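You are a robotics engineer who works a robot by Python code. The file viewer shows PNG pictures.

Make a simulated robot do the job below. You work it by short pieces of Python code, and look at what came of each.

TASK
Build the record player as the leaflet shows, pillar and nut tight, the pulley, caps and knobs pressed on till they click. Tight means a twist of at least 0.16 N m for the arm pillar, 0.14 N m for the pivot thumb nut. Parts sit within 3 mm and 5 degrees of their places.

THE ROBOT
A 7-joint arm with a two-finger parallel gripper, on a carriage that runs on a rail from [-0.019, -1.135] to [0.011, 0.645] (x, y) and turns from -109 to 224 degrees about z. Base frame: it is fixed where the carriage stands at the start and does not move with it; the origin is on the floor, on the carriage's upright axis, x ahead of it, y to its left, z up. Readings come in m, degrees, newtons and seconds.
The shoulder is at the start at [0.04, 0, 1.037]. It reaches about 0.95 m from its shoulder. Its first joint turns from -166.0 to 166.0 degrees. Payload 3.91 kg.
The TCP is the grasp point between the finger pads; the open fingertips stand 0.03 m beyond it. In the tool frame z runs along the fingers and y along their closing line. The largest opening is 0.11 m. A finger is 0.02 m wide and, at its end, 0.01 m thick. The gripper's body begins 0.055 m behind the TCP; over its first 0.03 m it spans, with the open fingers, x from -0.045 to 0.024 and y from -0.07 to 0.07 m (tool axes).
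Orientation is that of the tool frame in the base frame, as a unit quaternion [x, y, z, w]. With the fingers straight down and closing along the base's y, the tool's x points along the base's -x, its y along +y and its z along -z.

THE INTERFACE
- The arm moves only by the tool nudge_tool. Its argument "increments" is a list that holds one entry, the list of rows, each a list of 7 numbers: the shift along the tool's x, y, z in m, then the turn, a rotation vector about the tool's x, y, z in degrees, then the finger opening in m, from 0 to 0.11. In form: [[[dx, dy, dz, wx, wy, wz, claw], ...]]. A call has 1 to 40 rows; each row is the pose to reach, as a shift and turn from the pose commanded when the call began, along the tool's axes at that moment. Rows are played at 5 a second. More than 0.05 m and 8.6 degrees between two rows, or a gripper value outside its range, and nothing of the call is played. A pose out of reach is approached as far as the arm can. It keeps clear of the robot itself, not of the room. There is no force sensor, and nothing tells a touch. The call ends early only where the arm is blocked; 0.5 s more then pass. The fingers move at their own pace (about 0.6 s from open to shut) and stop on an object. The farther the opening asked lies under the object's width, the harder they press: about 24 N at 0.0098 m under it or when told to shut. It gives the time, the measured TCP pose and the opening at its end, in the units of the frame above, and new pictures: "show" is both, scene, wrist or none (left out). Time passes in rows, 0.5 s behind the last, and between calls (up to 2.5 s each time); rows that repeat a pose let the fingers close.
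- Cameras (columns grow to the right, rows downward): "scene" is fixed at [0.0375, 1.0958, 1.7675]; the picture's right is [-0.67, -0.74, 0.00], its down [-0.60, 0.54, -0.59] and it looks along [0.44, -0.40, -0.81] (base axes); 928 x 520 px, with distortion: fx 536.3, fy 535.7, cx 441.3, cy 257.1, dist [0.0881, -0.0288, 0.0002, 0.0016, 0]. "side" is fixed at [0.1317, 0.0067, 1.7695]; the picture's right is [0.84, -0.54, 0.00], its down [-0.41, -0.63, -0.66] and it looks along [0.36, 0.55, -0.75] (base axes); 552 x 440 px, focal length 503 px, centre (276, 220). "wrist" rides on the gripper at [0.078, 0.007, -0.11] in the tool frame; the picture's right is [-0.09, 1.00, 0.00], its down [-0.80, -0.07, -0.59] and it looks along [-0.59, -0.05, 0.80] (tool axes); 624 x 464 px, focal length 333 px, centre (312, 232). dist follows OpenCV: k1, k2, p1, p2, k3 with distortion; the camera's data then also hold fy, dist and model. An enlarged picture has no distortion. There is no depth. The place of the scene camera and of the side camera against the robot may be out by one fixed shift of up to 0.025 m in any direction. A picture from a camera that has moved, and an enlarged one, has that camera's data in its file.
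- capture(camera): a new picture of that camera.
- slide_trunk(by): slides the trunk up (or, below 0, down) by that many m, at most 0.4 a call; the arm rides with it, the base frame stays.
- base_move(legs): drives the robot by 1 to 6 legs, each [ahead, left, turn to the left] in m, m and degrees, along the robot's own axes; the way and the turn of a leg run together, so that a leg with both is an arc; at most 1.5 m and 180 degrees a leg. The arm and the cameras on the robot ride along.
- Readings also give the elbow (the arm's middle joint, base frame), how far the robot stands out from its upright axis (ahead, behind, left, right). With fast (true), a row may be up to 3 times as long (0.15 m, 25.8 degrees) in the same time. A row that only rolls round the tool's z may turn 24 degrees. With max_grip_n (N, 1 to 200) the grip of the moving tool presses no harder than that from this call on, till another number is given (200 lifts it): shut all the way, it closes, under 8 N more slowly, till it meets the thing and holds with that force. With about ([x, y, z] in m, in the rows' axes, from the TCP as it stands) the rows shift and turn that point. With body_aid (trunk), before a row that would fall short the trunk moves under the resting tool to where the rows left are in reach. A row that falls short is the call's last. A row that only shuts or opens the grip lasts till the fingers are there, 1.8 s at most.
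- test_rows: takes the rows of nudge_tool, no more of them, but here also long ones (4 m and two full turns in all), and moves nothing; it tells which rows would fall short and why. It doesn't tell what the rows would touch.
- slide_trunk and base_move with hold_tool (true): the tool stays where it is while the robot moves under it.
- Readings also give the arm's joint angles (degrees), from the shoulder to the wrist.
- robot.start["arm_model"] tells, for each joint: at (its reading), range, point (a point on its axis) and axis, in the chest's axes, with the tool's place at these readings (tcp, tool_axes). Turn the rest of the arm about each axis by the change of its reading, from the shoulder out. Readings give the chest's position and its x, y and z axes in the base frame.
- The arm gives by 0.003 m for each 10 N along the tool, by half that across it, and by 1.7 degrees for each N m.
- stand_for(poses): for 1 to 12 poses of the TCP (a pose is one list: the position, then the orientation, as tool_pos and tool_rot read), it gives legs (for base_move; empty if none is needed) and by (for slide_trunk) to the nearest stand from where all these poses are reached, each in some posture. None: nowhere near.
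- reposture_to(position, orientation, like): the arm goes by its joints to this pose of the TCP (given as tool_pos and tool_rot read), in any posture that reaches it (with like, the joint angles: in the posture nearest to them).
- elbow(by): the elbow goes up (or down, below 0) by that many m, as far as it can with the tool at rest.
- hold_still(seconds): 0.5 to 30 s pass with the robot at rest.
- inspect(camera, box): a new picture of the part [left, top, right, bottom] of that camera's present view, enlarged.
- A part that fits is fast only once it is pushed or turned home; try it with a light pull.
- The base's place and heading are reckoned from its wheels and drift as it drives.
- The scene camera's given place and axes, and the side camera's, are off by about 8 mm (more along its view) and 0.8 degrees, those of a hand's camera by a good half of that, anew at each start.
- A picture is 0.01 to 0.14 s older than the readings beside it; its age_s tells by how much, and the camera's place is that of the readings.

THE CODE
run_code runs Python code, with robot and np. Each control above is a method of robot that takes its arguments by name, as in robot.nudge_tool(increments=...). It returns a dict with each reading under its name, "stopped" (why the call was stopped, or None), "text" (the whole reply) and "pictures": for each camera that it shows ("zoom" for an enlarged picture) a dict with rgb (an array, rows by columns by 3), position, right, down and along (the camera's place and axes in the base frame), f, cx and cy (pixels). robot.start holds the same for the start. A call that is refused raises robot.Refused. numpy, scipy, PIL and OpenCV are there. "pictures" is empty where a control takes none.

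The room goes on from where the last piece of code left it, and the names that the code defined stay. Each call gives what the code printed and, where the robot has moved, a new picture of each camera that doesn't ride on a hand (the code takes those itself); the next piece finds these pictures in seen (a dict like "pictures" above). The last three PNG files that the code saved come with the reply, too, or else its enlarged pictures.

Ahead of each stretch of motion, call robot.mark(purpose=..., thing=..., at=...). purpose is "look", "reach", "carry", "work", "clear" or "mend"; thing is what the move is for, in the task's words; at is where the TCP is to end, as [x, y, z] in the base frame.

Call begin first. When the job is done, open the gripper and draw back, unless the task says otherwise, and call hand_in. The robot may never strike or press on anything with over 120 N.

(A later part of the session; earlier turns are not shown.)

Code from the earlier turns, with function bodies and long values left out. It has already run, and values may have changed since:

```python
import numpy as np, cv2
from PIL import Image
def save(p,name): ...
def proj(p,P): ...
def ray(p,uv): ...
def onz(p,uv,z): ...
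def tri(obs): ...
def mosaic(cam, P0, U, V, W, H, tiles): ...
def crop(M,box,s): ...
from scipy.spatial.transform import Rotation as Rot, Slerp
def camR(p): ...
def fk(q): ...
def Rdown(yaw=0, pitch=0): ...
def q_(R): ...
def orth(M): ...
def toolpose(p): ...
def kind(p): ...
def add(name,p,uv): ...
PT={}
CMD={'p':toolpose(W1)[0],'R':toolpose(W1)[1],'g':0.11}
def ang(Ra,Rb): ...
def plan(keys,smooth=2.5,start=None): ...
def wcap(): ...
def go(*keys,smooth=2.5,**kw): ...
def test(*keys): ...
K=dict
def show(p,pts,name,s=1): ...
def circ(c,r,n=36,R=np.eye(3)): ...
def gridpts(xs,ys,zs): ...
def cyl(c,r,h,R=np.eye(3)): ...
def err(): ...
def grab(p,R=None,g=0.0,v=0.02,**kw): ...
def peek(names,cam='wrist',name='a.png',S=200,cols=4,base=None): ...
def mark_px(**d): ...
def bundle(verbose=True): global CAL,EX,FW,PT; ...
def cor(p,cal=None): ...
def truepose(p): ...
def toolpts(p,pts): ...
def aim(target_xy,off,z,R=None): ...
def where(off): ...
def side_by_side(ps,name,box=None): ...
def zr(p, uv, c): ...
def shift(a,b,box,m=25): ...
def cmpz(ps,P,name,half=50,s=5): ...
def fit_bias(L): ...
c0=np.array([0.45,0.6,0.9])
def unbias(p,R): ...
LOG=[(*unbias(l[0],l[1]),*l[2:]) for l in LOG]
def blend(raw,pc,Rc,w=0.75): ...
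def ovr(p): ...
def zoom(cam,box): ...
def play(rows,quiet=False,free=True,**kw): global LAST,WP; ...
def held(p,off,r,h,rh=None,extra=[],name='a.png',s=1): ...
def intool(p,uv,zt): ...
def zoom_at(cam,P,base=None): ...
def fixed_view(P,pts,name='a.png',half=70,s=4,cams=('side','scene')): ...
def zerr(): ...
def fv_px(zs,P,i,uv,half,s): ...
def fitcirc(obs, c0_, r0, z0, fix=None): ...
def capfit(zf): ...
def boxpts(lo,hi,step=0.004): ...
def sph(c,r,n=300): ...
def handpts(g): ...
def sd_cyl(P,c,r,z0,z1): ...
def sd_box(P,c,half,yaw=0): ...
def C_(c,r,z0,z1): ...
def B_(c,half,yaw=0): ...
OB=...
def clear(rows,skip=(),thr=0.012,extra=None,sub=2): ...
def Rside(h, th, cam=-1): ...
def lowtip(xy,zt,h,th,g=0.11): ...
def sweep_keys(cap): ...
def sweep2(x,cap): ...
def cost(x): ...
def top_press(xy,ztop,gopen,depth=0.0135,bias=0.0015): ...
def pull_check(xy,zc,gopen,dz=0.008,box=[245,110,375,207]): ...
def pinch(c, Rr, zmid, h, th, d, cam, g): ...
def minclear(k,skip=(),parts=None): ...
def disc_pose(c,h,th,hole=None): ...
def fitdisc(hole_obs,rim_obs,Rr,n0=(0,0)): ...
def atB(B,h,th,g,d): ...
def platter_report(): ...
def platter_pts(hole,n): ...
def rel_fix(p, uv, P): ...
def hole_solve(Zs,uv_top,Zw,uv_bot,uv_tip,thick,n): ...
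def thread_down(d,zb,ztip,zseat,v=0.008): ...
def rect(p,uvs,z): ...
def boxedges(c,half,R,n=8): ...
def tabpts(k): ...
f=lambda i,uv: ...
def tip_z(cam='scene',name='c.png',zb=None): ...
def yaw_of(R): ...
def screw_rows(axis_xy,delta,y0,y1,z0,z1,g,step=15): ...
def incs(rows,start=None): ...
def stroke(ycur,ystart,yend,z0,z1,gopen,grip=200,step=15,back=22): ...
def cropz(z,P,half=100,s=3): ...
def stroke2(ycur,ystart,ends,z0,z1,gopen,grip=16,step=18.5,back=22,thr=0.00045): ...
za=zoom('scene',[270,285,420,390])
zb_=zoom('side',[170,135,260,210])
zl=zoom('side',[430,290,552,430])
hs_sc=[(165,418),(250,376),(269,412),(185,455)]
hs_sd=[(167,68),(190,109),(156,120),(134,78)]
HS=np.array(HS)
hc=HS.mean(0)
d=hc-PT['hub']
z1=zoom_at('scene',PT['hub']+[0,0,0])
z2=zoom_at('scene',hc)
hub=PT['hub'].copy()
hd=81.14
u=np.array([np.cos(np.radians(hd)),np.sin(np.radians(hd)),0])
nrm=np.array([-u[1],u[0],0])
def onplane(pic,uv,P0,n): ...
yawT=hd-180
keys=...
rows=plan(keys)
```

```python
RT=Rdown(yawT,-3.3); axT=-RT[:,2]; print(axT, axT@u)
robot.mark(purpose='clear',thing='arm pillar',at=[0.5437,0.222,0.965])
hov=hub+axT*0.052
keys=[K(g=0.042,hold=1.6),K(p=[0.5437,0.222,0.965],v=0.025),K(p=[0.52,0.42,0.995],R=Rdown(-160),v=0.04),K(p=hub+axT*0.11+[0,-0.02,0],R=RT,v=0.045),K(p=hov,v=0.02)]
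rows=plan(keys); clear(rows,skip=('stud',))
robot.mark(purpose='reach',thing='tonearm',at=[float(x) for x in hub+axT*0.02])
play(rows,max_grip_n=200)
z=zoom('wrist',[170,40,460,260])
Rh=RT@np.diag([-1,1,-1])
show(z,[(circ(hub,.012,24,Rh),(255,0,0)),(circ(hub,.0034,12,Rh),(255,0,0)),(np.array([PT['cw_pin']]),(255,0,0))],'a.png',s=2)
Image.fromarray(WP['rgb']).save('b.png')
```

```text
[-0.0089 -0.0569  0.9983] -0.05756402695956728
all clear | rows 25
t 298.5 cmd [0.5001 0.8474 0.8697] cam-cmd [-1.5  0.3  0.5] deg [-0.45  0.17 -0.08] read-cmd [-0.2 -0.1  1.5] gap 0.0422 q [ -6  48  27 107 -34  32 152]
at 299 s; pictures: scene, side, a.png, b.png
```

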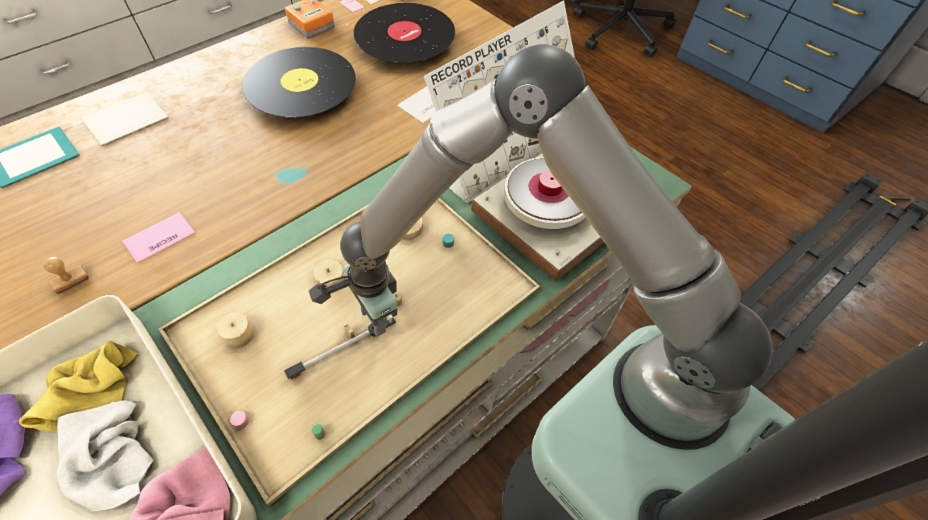

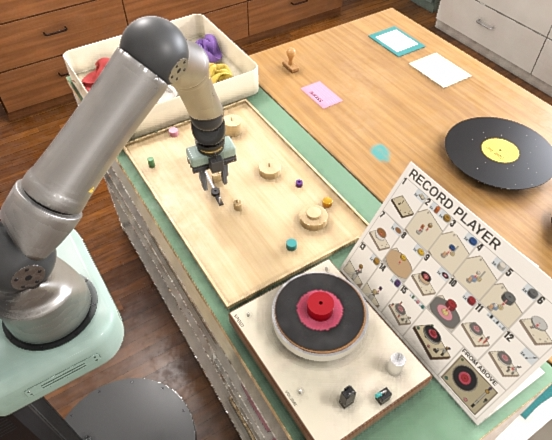

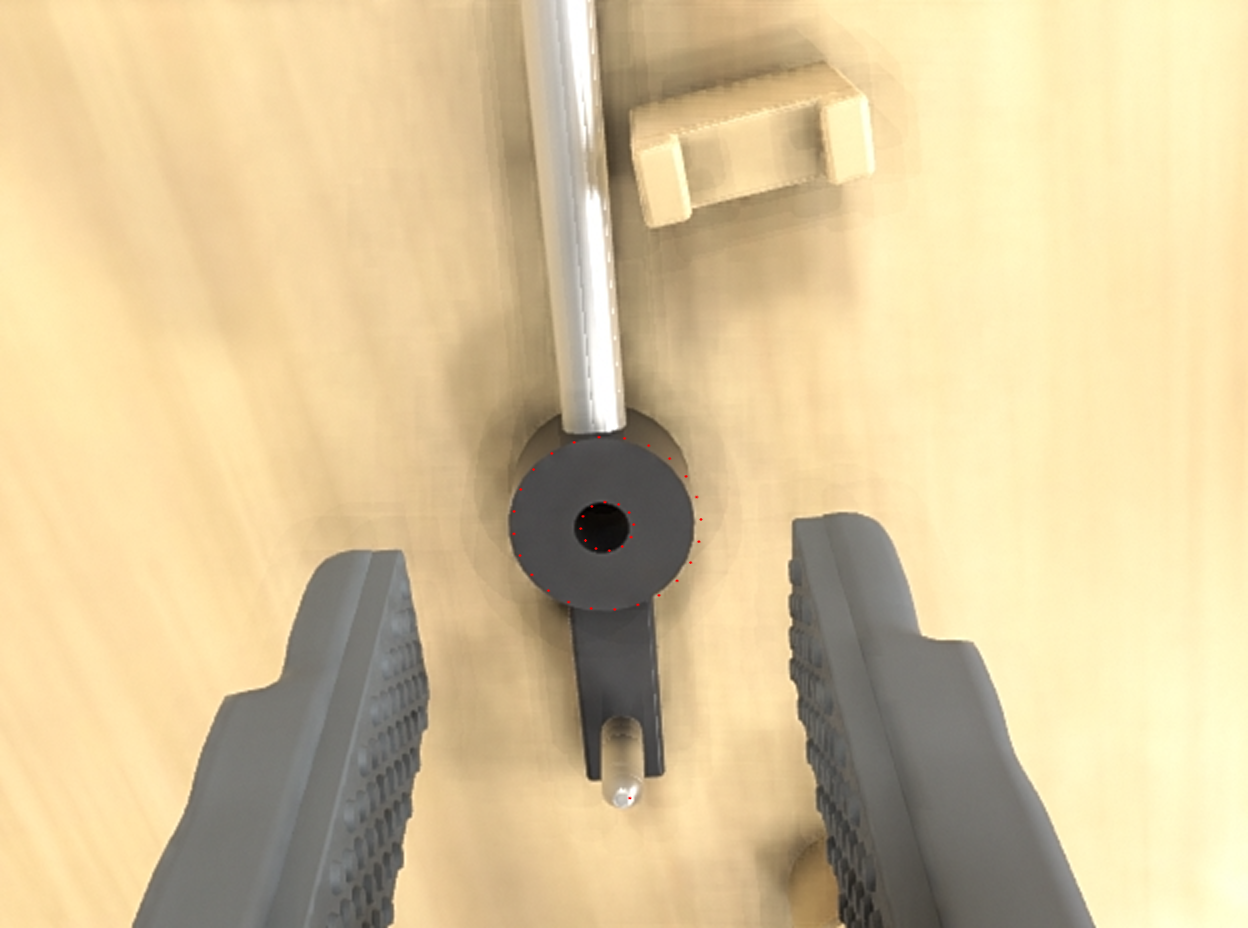

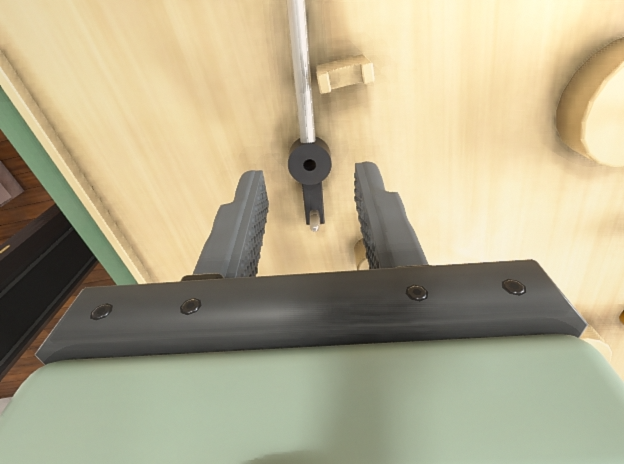

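```python
hw=onz(cor(z),(602/2-.25,527/2-.25),0.8178); print(hw, intool(z,hw))
c0=np.array([0.544,0.2197,0.848])
zp=zoom_at('side',c0+[0,0,0.04]); show(zp,[(np.vstack([circ(c0,.014,24),circ(c0+[0,0,.046],.014,24),c0+[0,0,.0665]]),(255,0,0))],'a.png',s=2)
zr=zoom_at('side',np.array([0.4286,0.2196,0.89])); show(zr,[(np.array([[0.4286,0.2196,0.906],[0.4286,0.2196,0.897]]),(255,0,0))],'b.png',s=2)
```

```text
Traceback (most recent call last):
  File "code132", line 1, in <module>
    hw=onz(cor(z),(602/2-.25,527/2-.25),0.8178); print(hw, intool(z,hw))
                                                           ~~~~~~^^^^^^
TypeError: intool() missing 1 required positional argument: 'zt'
at 299 s; pictures: none, as the robot has not moved
```

```python
hw=onz(cor(z),(602/2-.25,527/2-.25),0.8178); t,R=truepose(z); print(hw, R.T@(hw-t))
c0=np.array([0.544,0.2197,0.848])
zp=zoom_at('side',c0+[0,0,0.04]); show(zp,[(np.vstack([circ(c0,.014,24),circ(c0+[0,0,.046],.014,24),c0+[0,0,.0665]]),(255,0,0))],'a.png',s=2)
zr=zoom_at('side',np.array([0.4286,0.2196,0.89])); show(zr,[(np.array([[0.4286,0.2196,0.906],[0.4286,0.2196,0.897]]),(255,0,0))],'b.png',s=2)
```

```text
[0.5    0.8504 0.8178] [ 0.     -0.0002  0.0521]
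at 299 s; pictures: a.png, b.png
```

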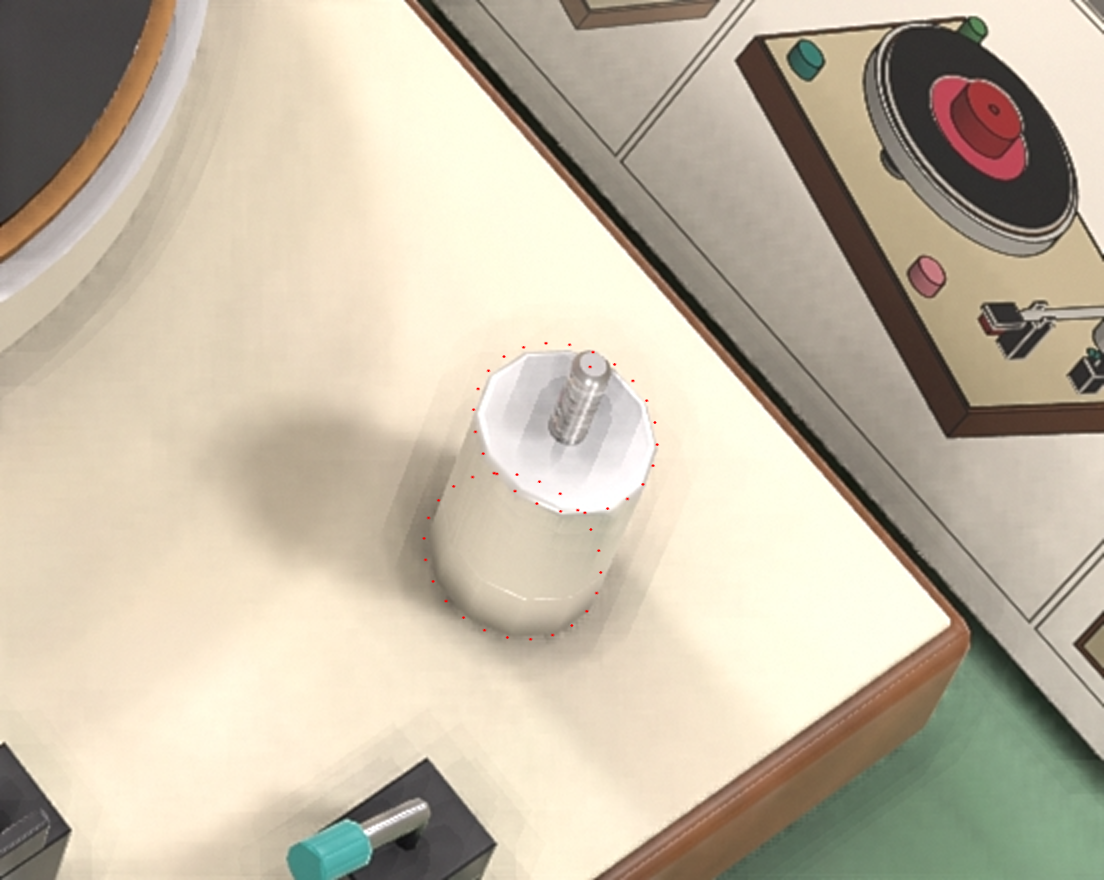

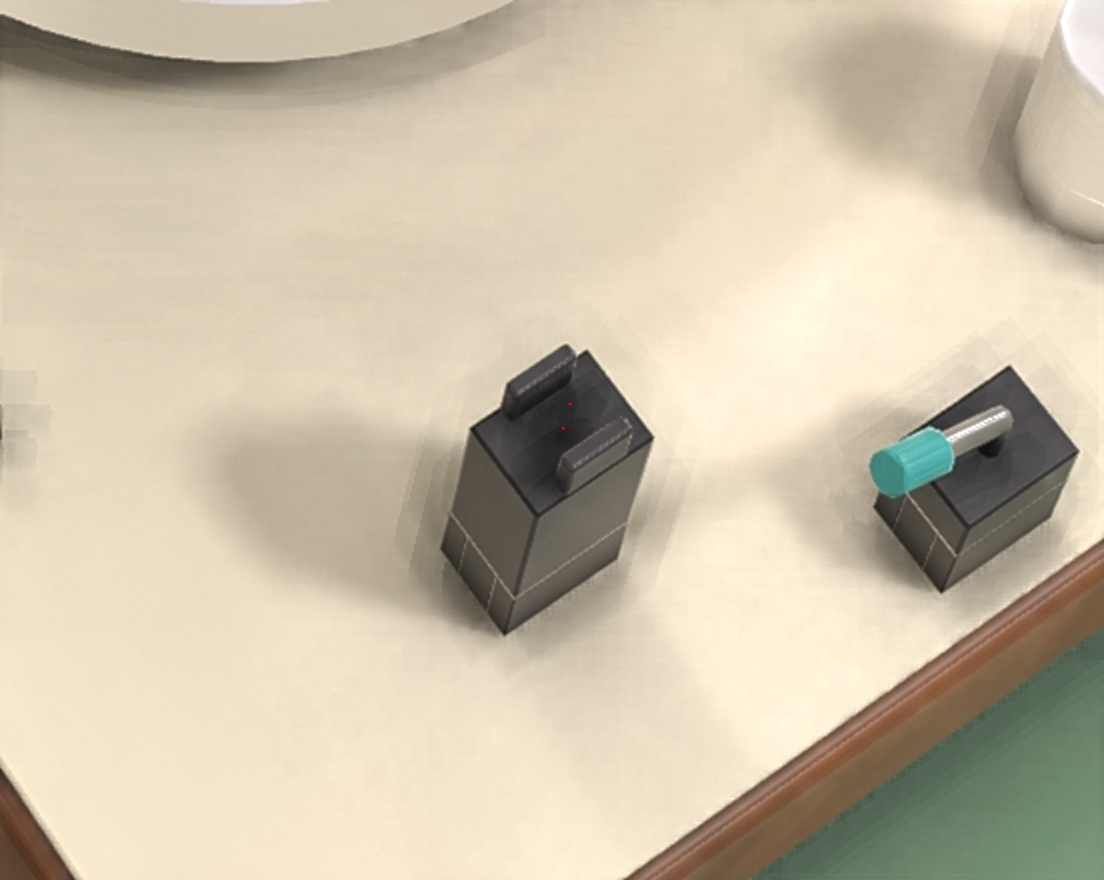

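```python
PT['ptip']=np.array([0.5443,0.2196,0.9145])
pg=CMD['p']-axT*0.0328
grab(pg,v=0.014)
z=zoom('wrist',[190,70,430,250]); zg=z
held(z,[0,0,0.0193],0.012,0.0,rh=0.0034,name='a.png',s=2)
```

```text
t 300.1 cmd [0.5004 0.8492 0.837 ] cam-cmd [ 0.2 -1.6 -1. ] deg [-0.45  0.17 -0.1 ] read-cmd [-0.3 -1.2  0.5] gap 0.0231 q [ -8  52  24 106 -35  28 153]
at 300 s; pictures: scene, side, a.png
```

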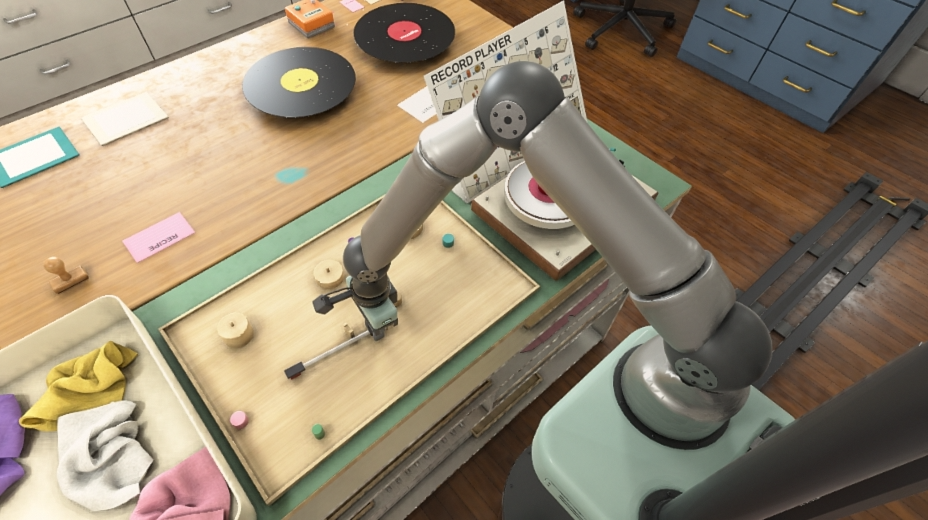

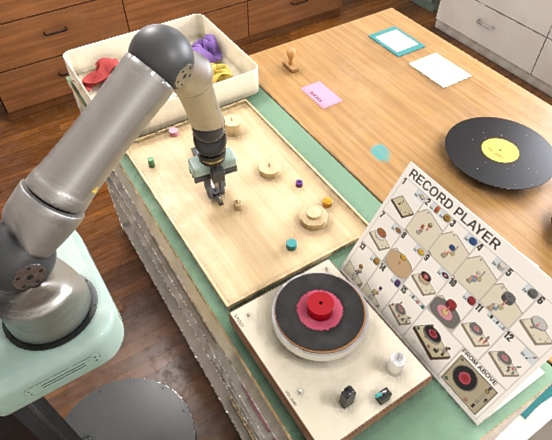

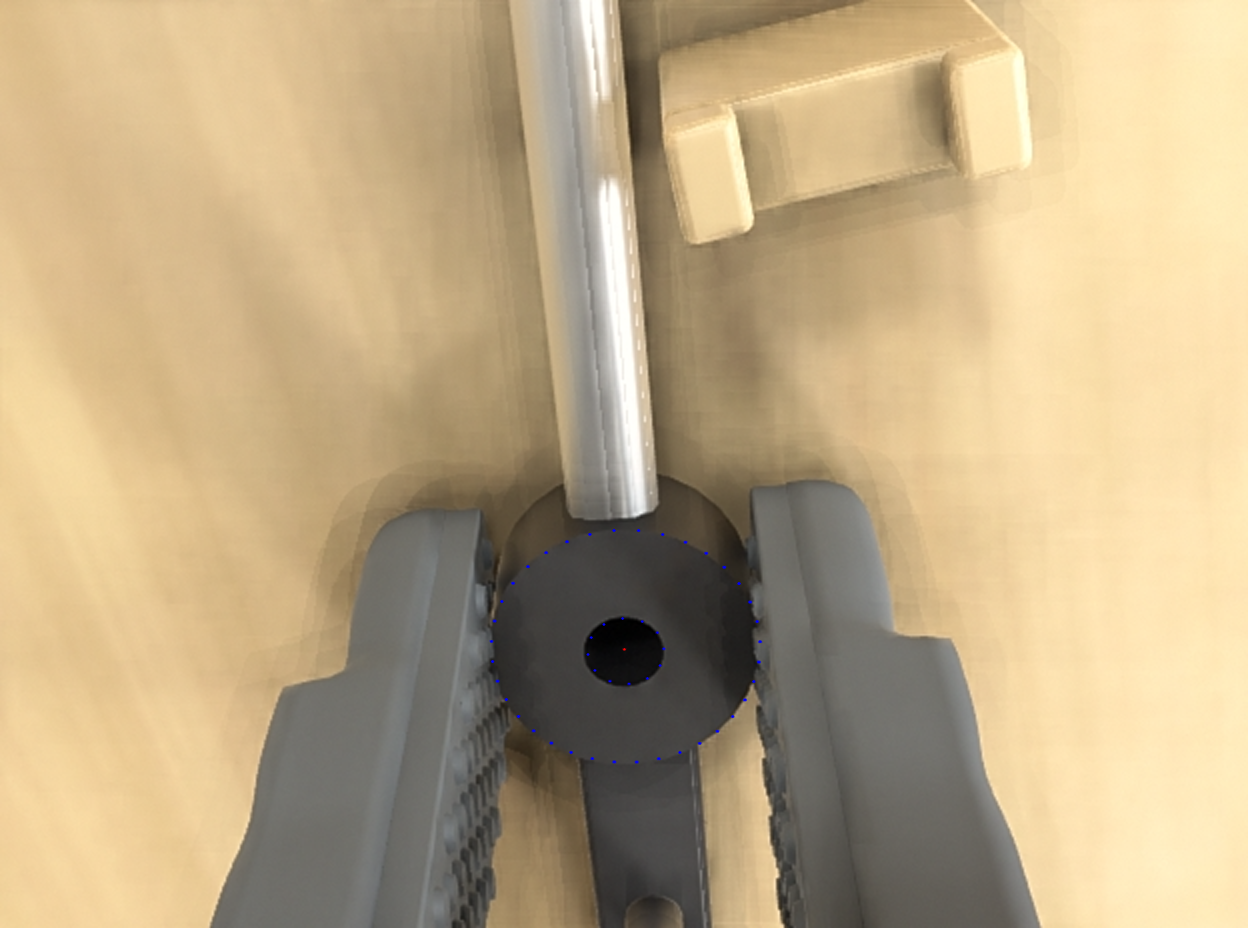

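```python
robot.mark(purpose='carry',thing='tonearm',at=[0.5443,0.2196,0.927])
go(K(p=CMD['p']+[-0.002,0,0.035],v=0.015),K(p=[0.498,0.83,0.93],R=Rdown(-92),v=0.03))
z=zoom('wrist',[190,70,430,250])
t,R=truepose(z)
tube=np.array([t+R@np.array([s,0,0.0193+0.0065]) for s in np.arange(0.012,0.18,0.01)])
held(z,[0,0,0.0193],0.012,0.0,rh=0.0034,name='a.png',s=2,extra=[(tube,(255,0,0))])
zs=fixed_view(tube[-3],[(tube,(255,0,0))],'b.png',half=130,s=2)
```

```text
t 302.0 cmd [0.498 0.83  0.93 ] cam-cmd [ 0.7 -0.7 -3.4] deg [-0.37  0.25 -0.22] read-cmd [ 0.7 -0.9 -1.6] gap 0.0231 q [ -1  42  32 108 -33  40 144]
at 302 s; pictures: scene, side, a.png, b.png
```

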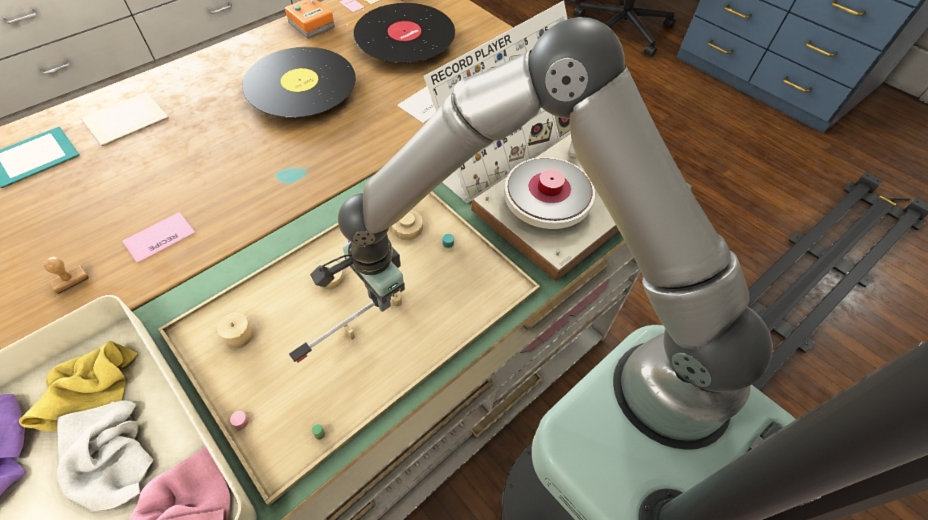

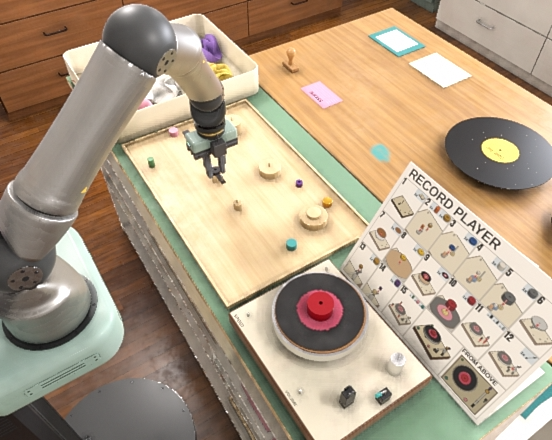

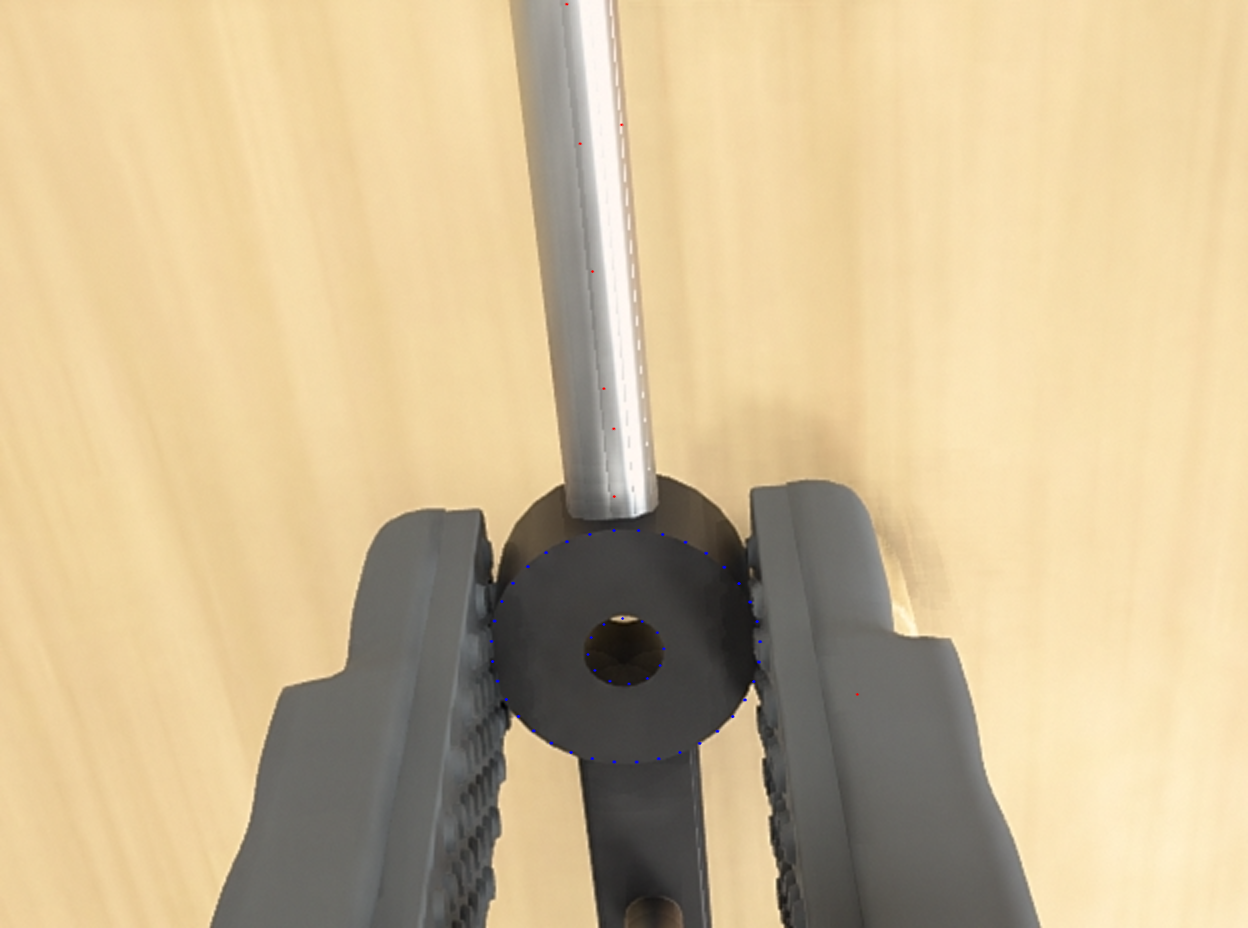

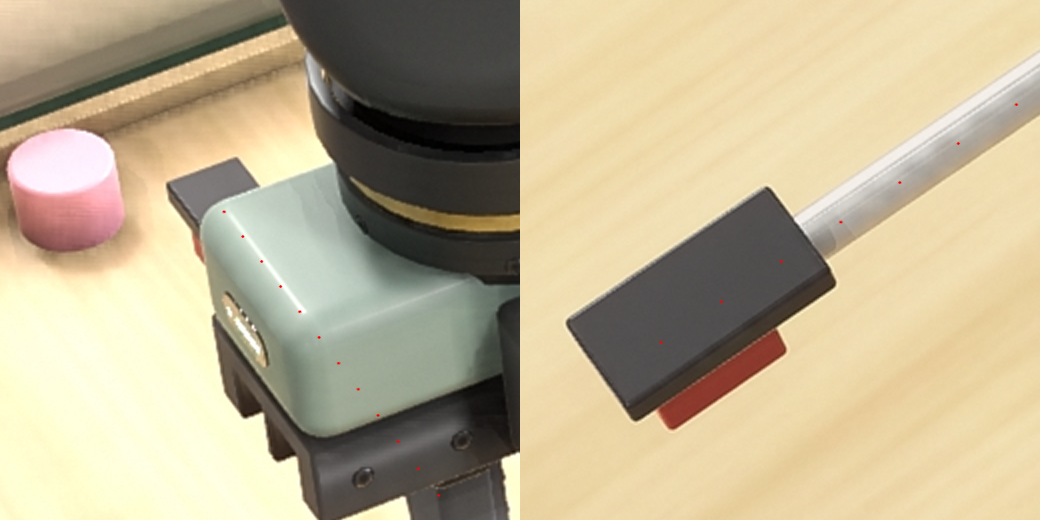

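```python
tip=PT['ptip']
armpts={'arm':np.array([[s,0,0.030] for s in np.arange(-0.045,0.18,0.01)]+[[0.163,0,0.04],[0.18,0.009,0.03],[0.18,-0.009,0.03]])}
keys=[K(p=[0.52,0.50,0.992],R=Rdown(-30),v=0.04,w=7),K(p=[tip[0],tip[1]+0.02,0.985],R=Rdown(0),v=0.04,w=7),K(p=[tip[0],tip[1],0.9535],v=0.012)]
rows=plan(keys); clear(rows,skip=('head','tube','hub','cwpin'),extra=armpts)
play(rows)
z=zoom('wrist',[190,70,430,250])
t,R=truepose(z)
tube=np.array([t+R@np.array([s,0,0.0193+0.0065]) for s in np.arange(0.012,0.18,0.01)])
stud=np.vstack([circ(tip,.002,8),circ(tip-[0,0,.0205],.003,12),circ(tip-[0,0,.0205],.014,24)])
held(z,[0,0,0.0193],0.012,0.0,rh=0.0034,name='a.png',s=2,extra=[(stud,(255,0,0))])
hubt=where([0,0,0.0193]); print(hubt)
zs=fixed_view(tip+[0,0,0.01],[(stud,(255,0,0)),(np.vstack([circ(hubt,.012,24),circ(hubt-[0,0,.013],.012,24),hubt]),(0,0,255))],'b.png',half=100,s=3)
zs2=fixed_view(np.array([0.4286,0.2196,0.915]),[(tube,(255,0,0))],'c.png',half=150,s=2)
```

```text
all clear | rows 22
t 306.6 cmd [0.5443 0.2196 0.9535] cam-cmd [1.  0.2 0.9] deg [-0.32  0.08 -0.2 ] read-cmd [2.2 0.2 0.5] gap 0.0231 q [ 66  62  51  74 -49  66 -10]
[0.5446 0.2196 0.9344]
at 307 s; pictures: scene, side, a.png, b.png, c.png
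```

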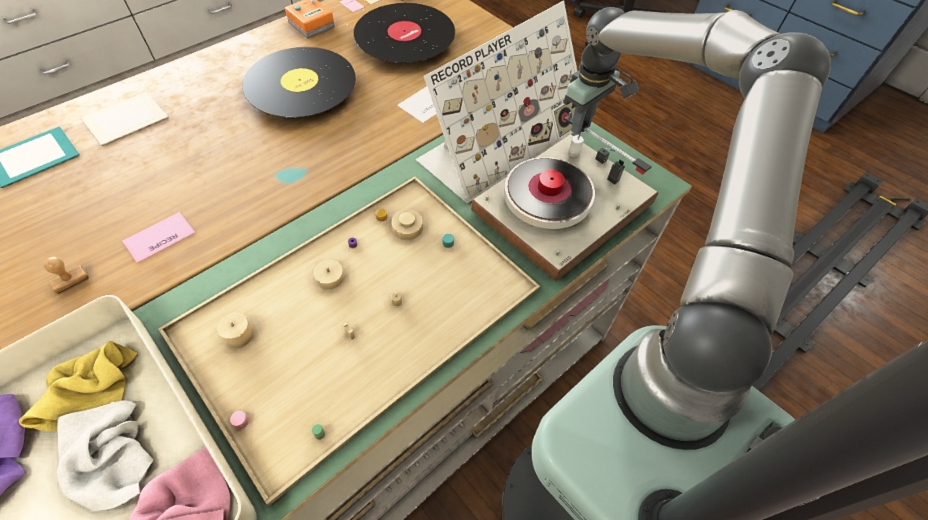

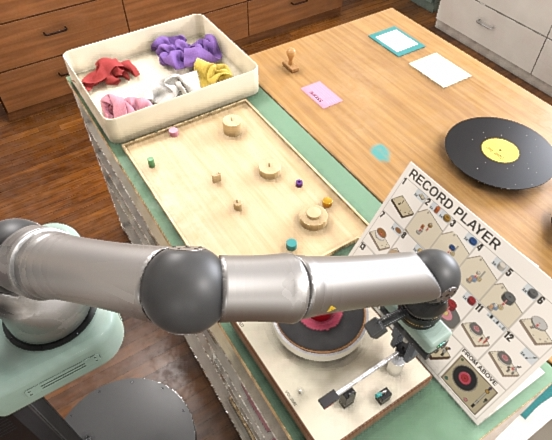

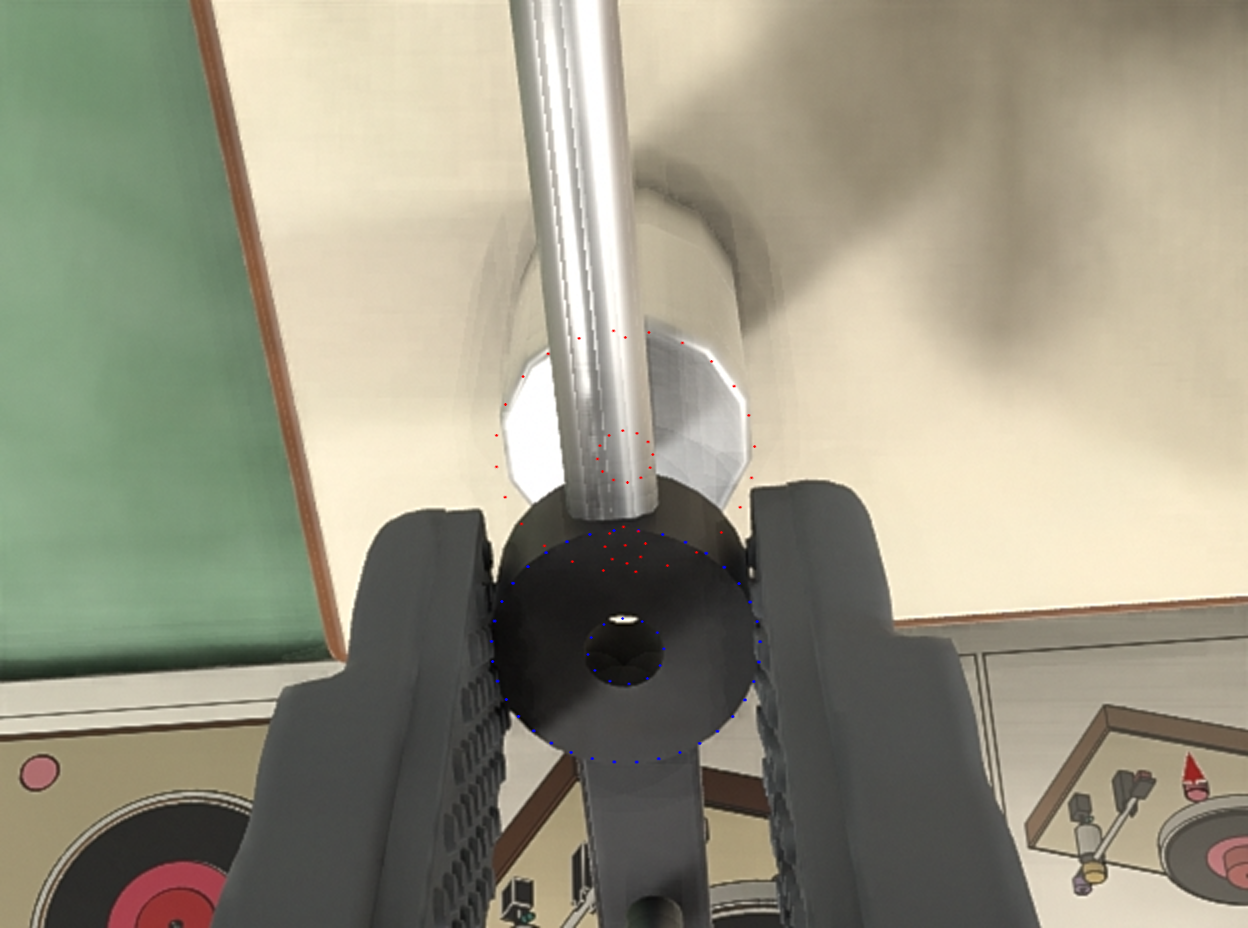

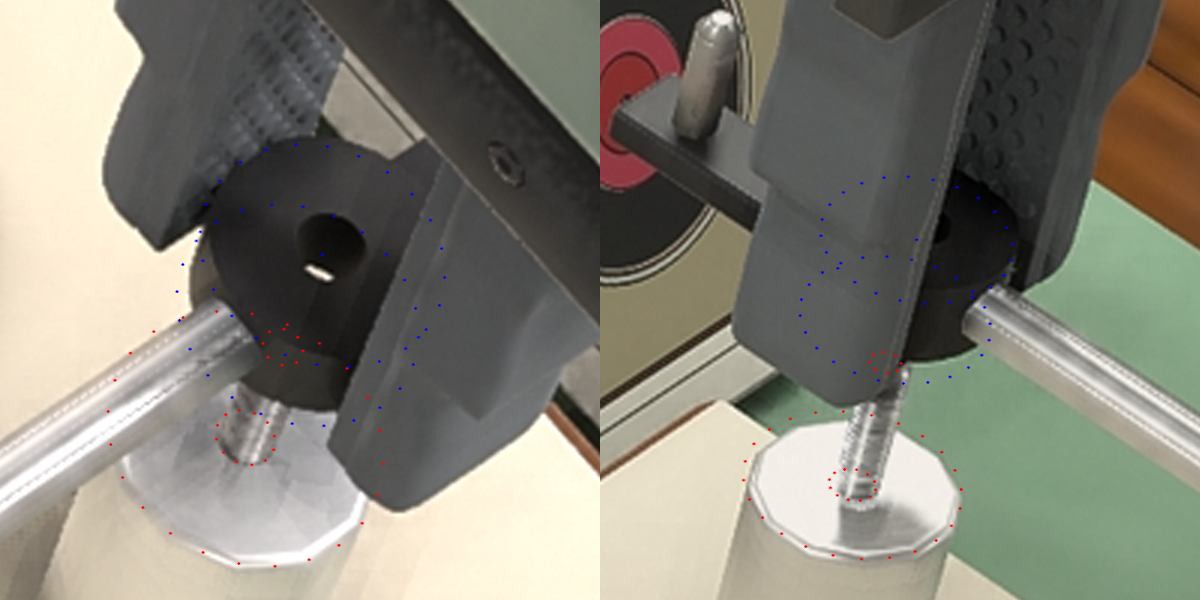

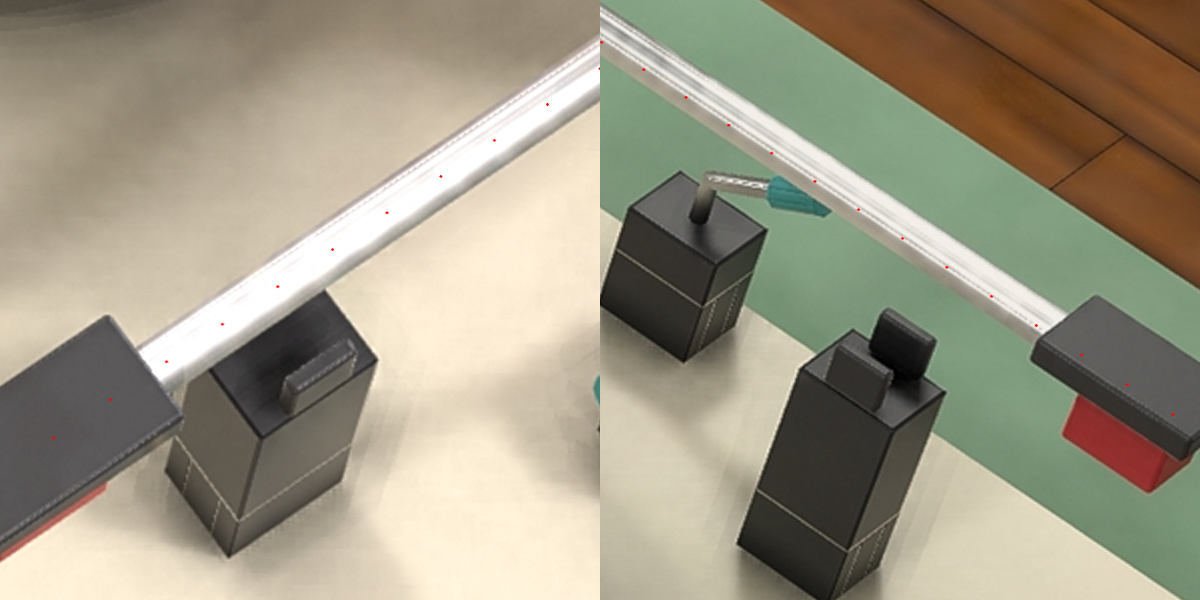

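```python
P=tip+[0,0,0.01]
def fvtri(zs,P,a,b,half=100,s=3): 
    return tri([(cor(zs[0]),fv_px(zs,P,0,a,half,s)),(cor(zs[1]),fv_px(zs,P,1,b,half,s))])
print('hole',fvtri(zs,P,(332,243),(924,228)))
print('pillar top',fvtri(zs,P,(248,441),(854,489)))
print('stud base',fvtri(zs,P,(250,438),(860,494)))
print('tube at hub',fvtri(zs,P,(238,318),(980,308)))
P2=np.array([0.4286,0.2196,0.915])
print('tube at head',fvtri(zs2,P2,(160,366),(1050,325),150,2))
print('head corners',fvtri(zs2,P2,(108,315),(1032,340),150,2),fvtri(zs2,P2,(183,415),(1100,295),150,2))
print('rest corners',[fvtri(zs2,P2,a,b,150,2)[0] for a,b in [((378,358),(853,330)),((263,437),(945,392))]])
# stud tip from the earlier clear side view, and its y from the wrist view
print(onz(cor(zp),(592/2-.25,366/2-.25),0.9145),onz(cor(zp),(567/2-.25,431/2-.25),0.8935))
```

```text
hole (array([0.5446, 0.2193, 0.9366]), [np.float64(0.0005165235473122719), np.float64(0.0005165235473121689)])
pillar top (array([0.5443, 0.2192, 0.8933]), [np.float64(0.00028318274116899216), np.float64(0.00028318274116906323)])
stud base (array([0.5439, 0.2192, 0.8934]), [np.float64(0.0009640304774181696), np.float64(0.0009640304774179561)])
tube at hub (array([0.5337, 0.2198, 0.9311]), [np.float64(0.0007209885258126739), np.float64(0.0007209885258125538)])
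tube at head (array([0.4006, 0.2192, 0.9294]), [np.float64(0.0003291410694926075), np.float64(0.0003291410694926724)])
head corners (array([0.3984, 0.2283, 0.9326]), [np.float64(0.0001775480546793896), np.float64(0.00017754805467927752)]) (array([0.3975, 0.2108, 0.9337]), [np.float64(0.0004097498241342188), np.float64(0.00040974982413423286)])
rest corners [array([0.4394, 0.2118, 0.8951]), array([0.4179, 0.2119, 0.8949])]
[0.5443 0.2196 0.9145] [0.544  0.2191 0.8935]
at 307 s; pictures: none, as the robot has not moved
```

```python
p=CMD['p']+[-0.0002,0.0001,0]; zb=0.9246
go(K(p=p-[0,0,zb-0.9175],R=Rdown(0,-0.3),v=0.007),K(p=p-[0,0,zb-0.9085],v=0.003),smooth=1.5,free=False)
e=zerr(); print('zerr',e)
if e<0.003:
    go(K(p=p-[0,0,zb-0.8930],v=0.006),smooth=1.5,free=False); print('zerr',zerr())
z=zoom('wrist',[190,70,430,250]); Image.fromarray(z['rgb']).save('a.png')
hs=np.array([tip[0],tip[1],0.8935])
zs=fixed_view(tip+[0,0,-0.01],[(np.vstack([circ(hs,.012,24),circ(hs+[0,0,.012],.012,24)]),(0,0,255))],'b.png',half=100,s=3)
zs2=fixed_view(np.array([0.4286,0.2196,0.9]),[],'c.png',half=150,s=2)
```

```text
t 308.1 cmd [0.5441 0.2197 0.9374] cam-cmd [0.1 1.  0. ] deg [-0.02 -0.09 -0.21] read-cmd [0.9 0.1 1.3] gap 0.0231 q [ 66  63  50  74 -50  65 -10]
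zerr 0.0005918105445133715
t 309.1 cmd [0.5441 0.2197 0.9219] cam-cmd [ 0.  -0.6  2.5] deg [-0.02 -0.02 -0.28] read-cmd [0.4 0.5 2.7] gap 0.0231 q [ 65  64  50  74 -50  64 -10]
zerr 0.0026040634367428704
at 309 s; pictures: scene, side, a.png, b.png, c.png
```

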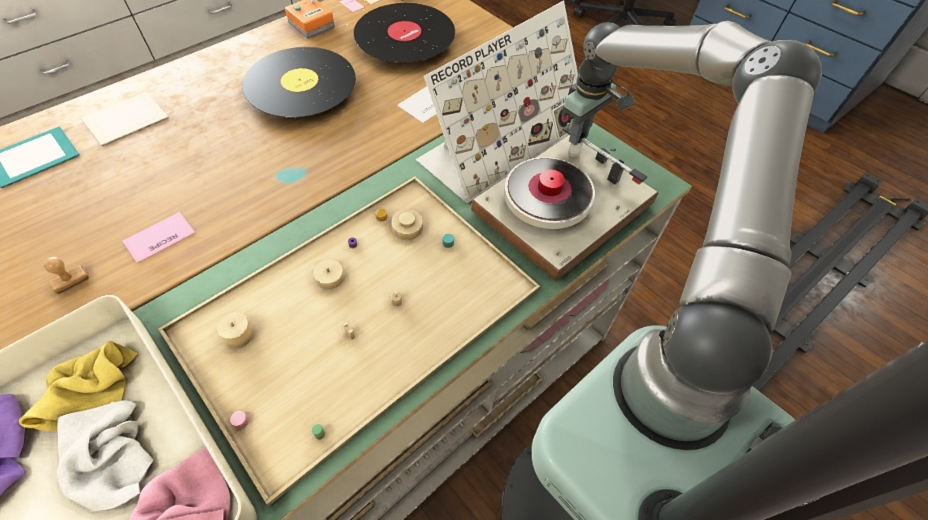

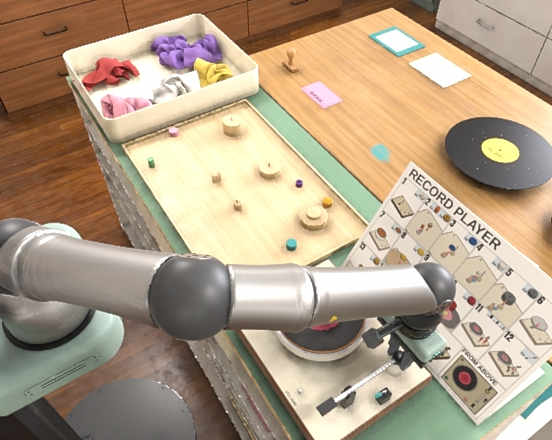

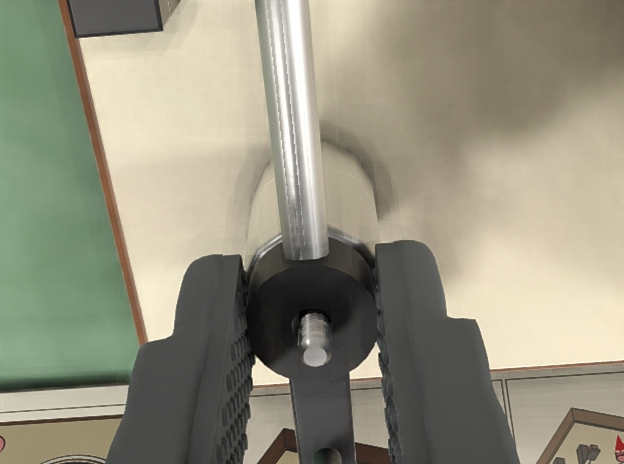

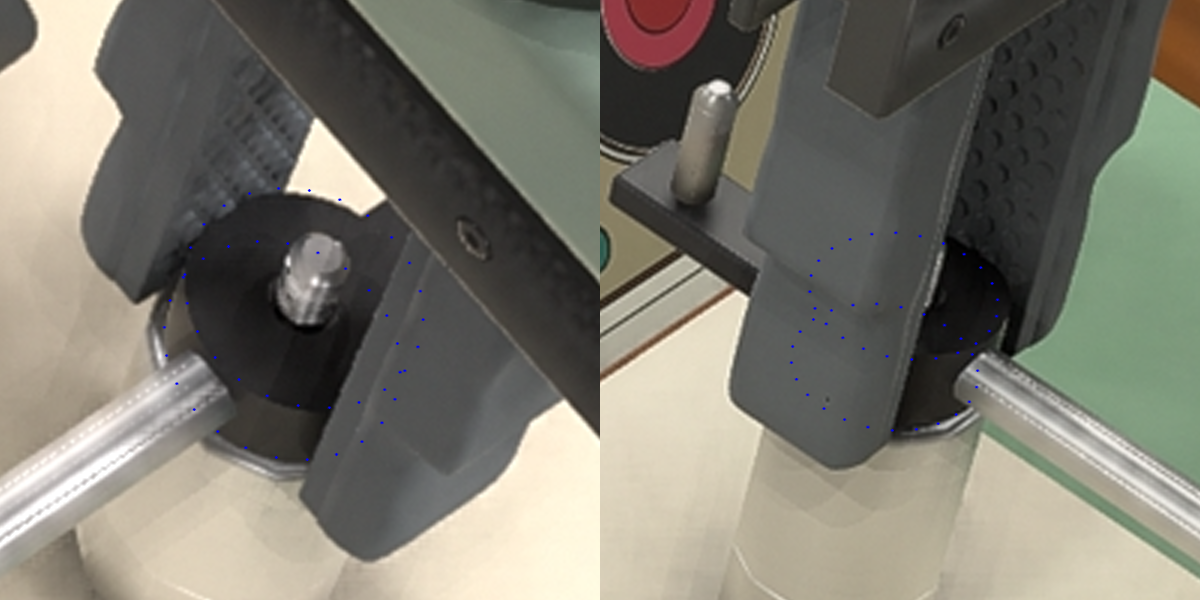

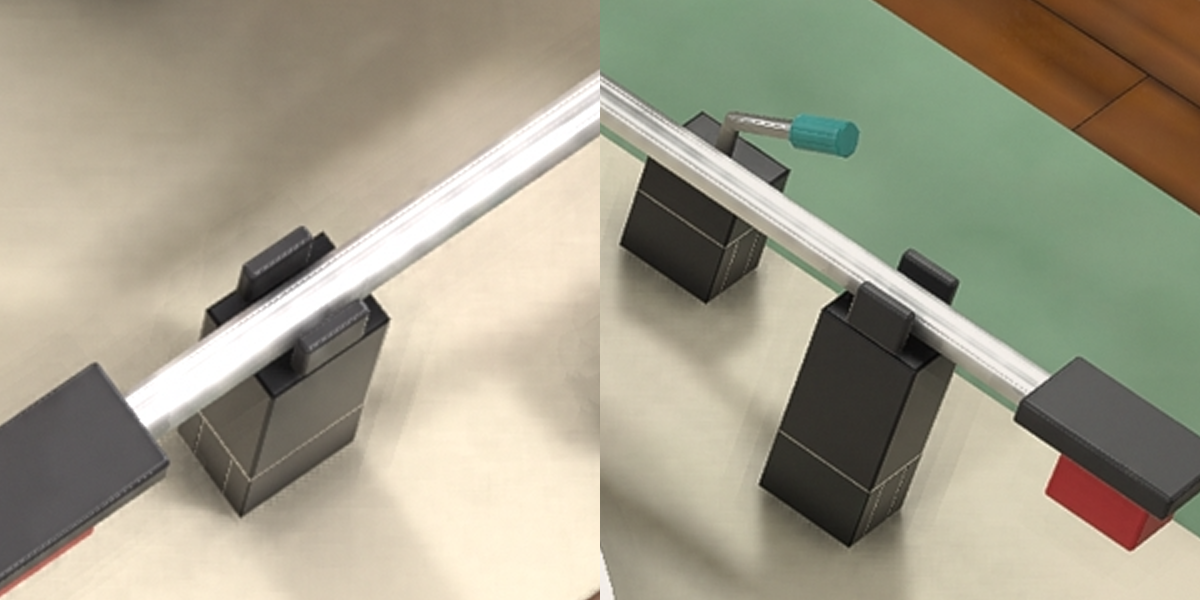

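```python
Pn=np.array([0.715,0.667,0.812])
zn=fixed_view(Pn,[(np.array([Pn]),(255,0,0))],'a.png',half=100,s=3)
Pp=PT['purple'].copy()
zpu=fixed_view(Pp,[(np.array([Pp]),(255,0,0))],'b.png',half=60,s=5)
zl=zoom('scene',[455,90,590,200]); Image.fromarray(zl['rgb']).save('c.png')
```

```text
at 309 s; pictures: a.png, b.png, c.png
```

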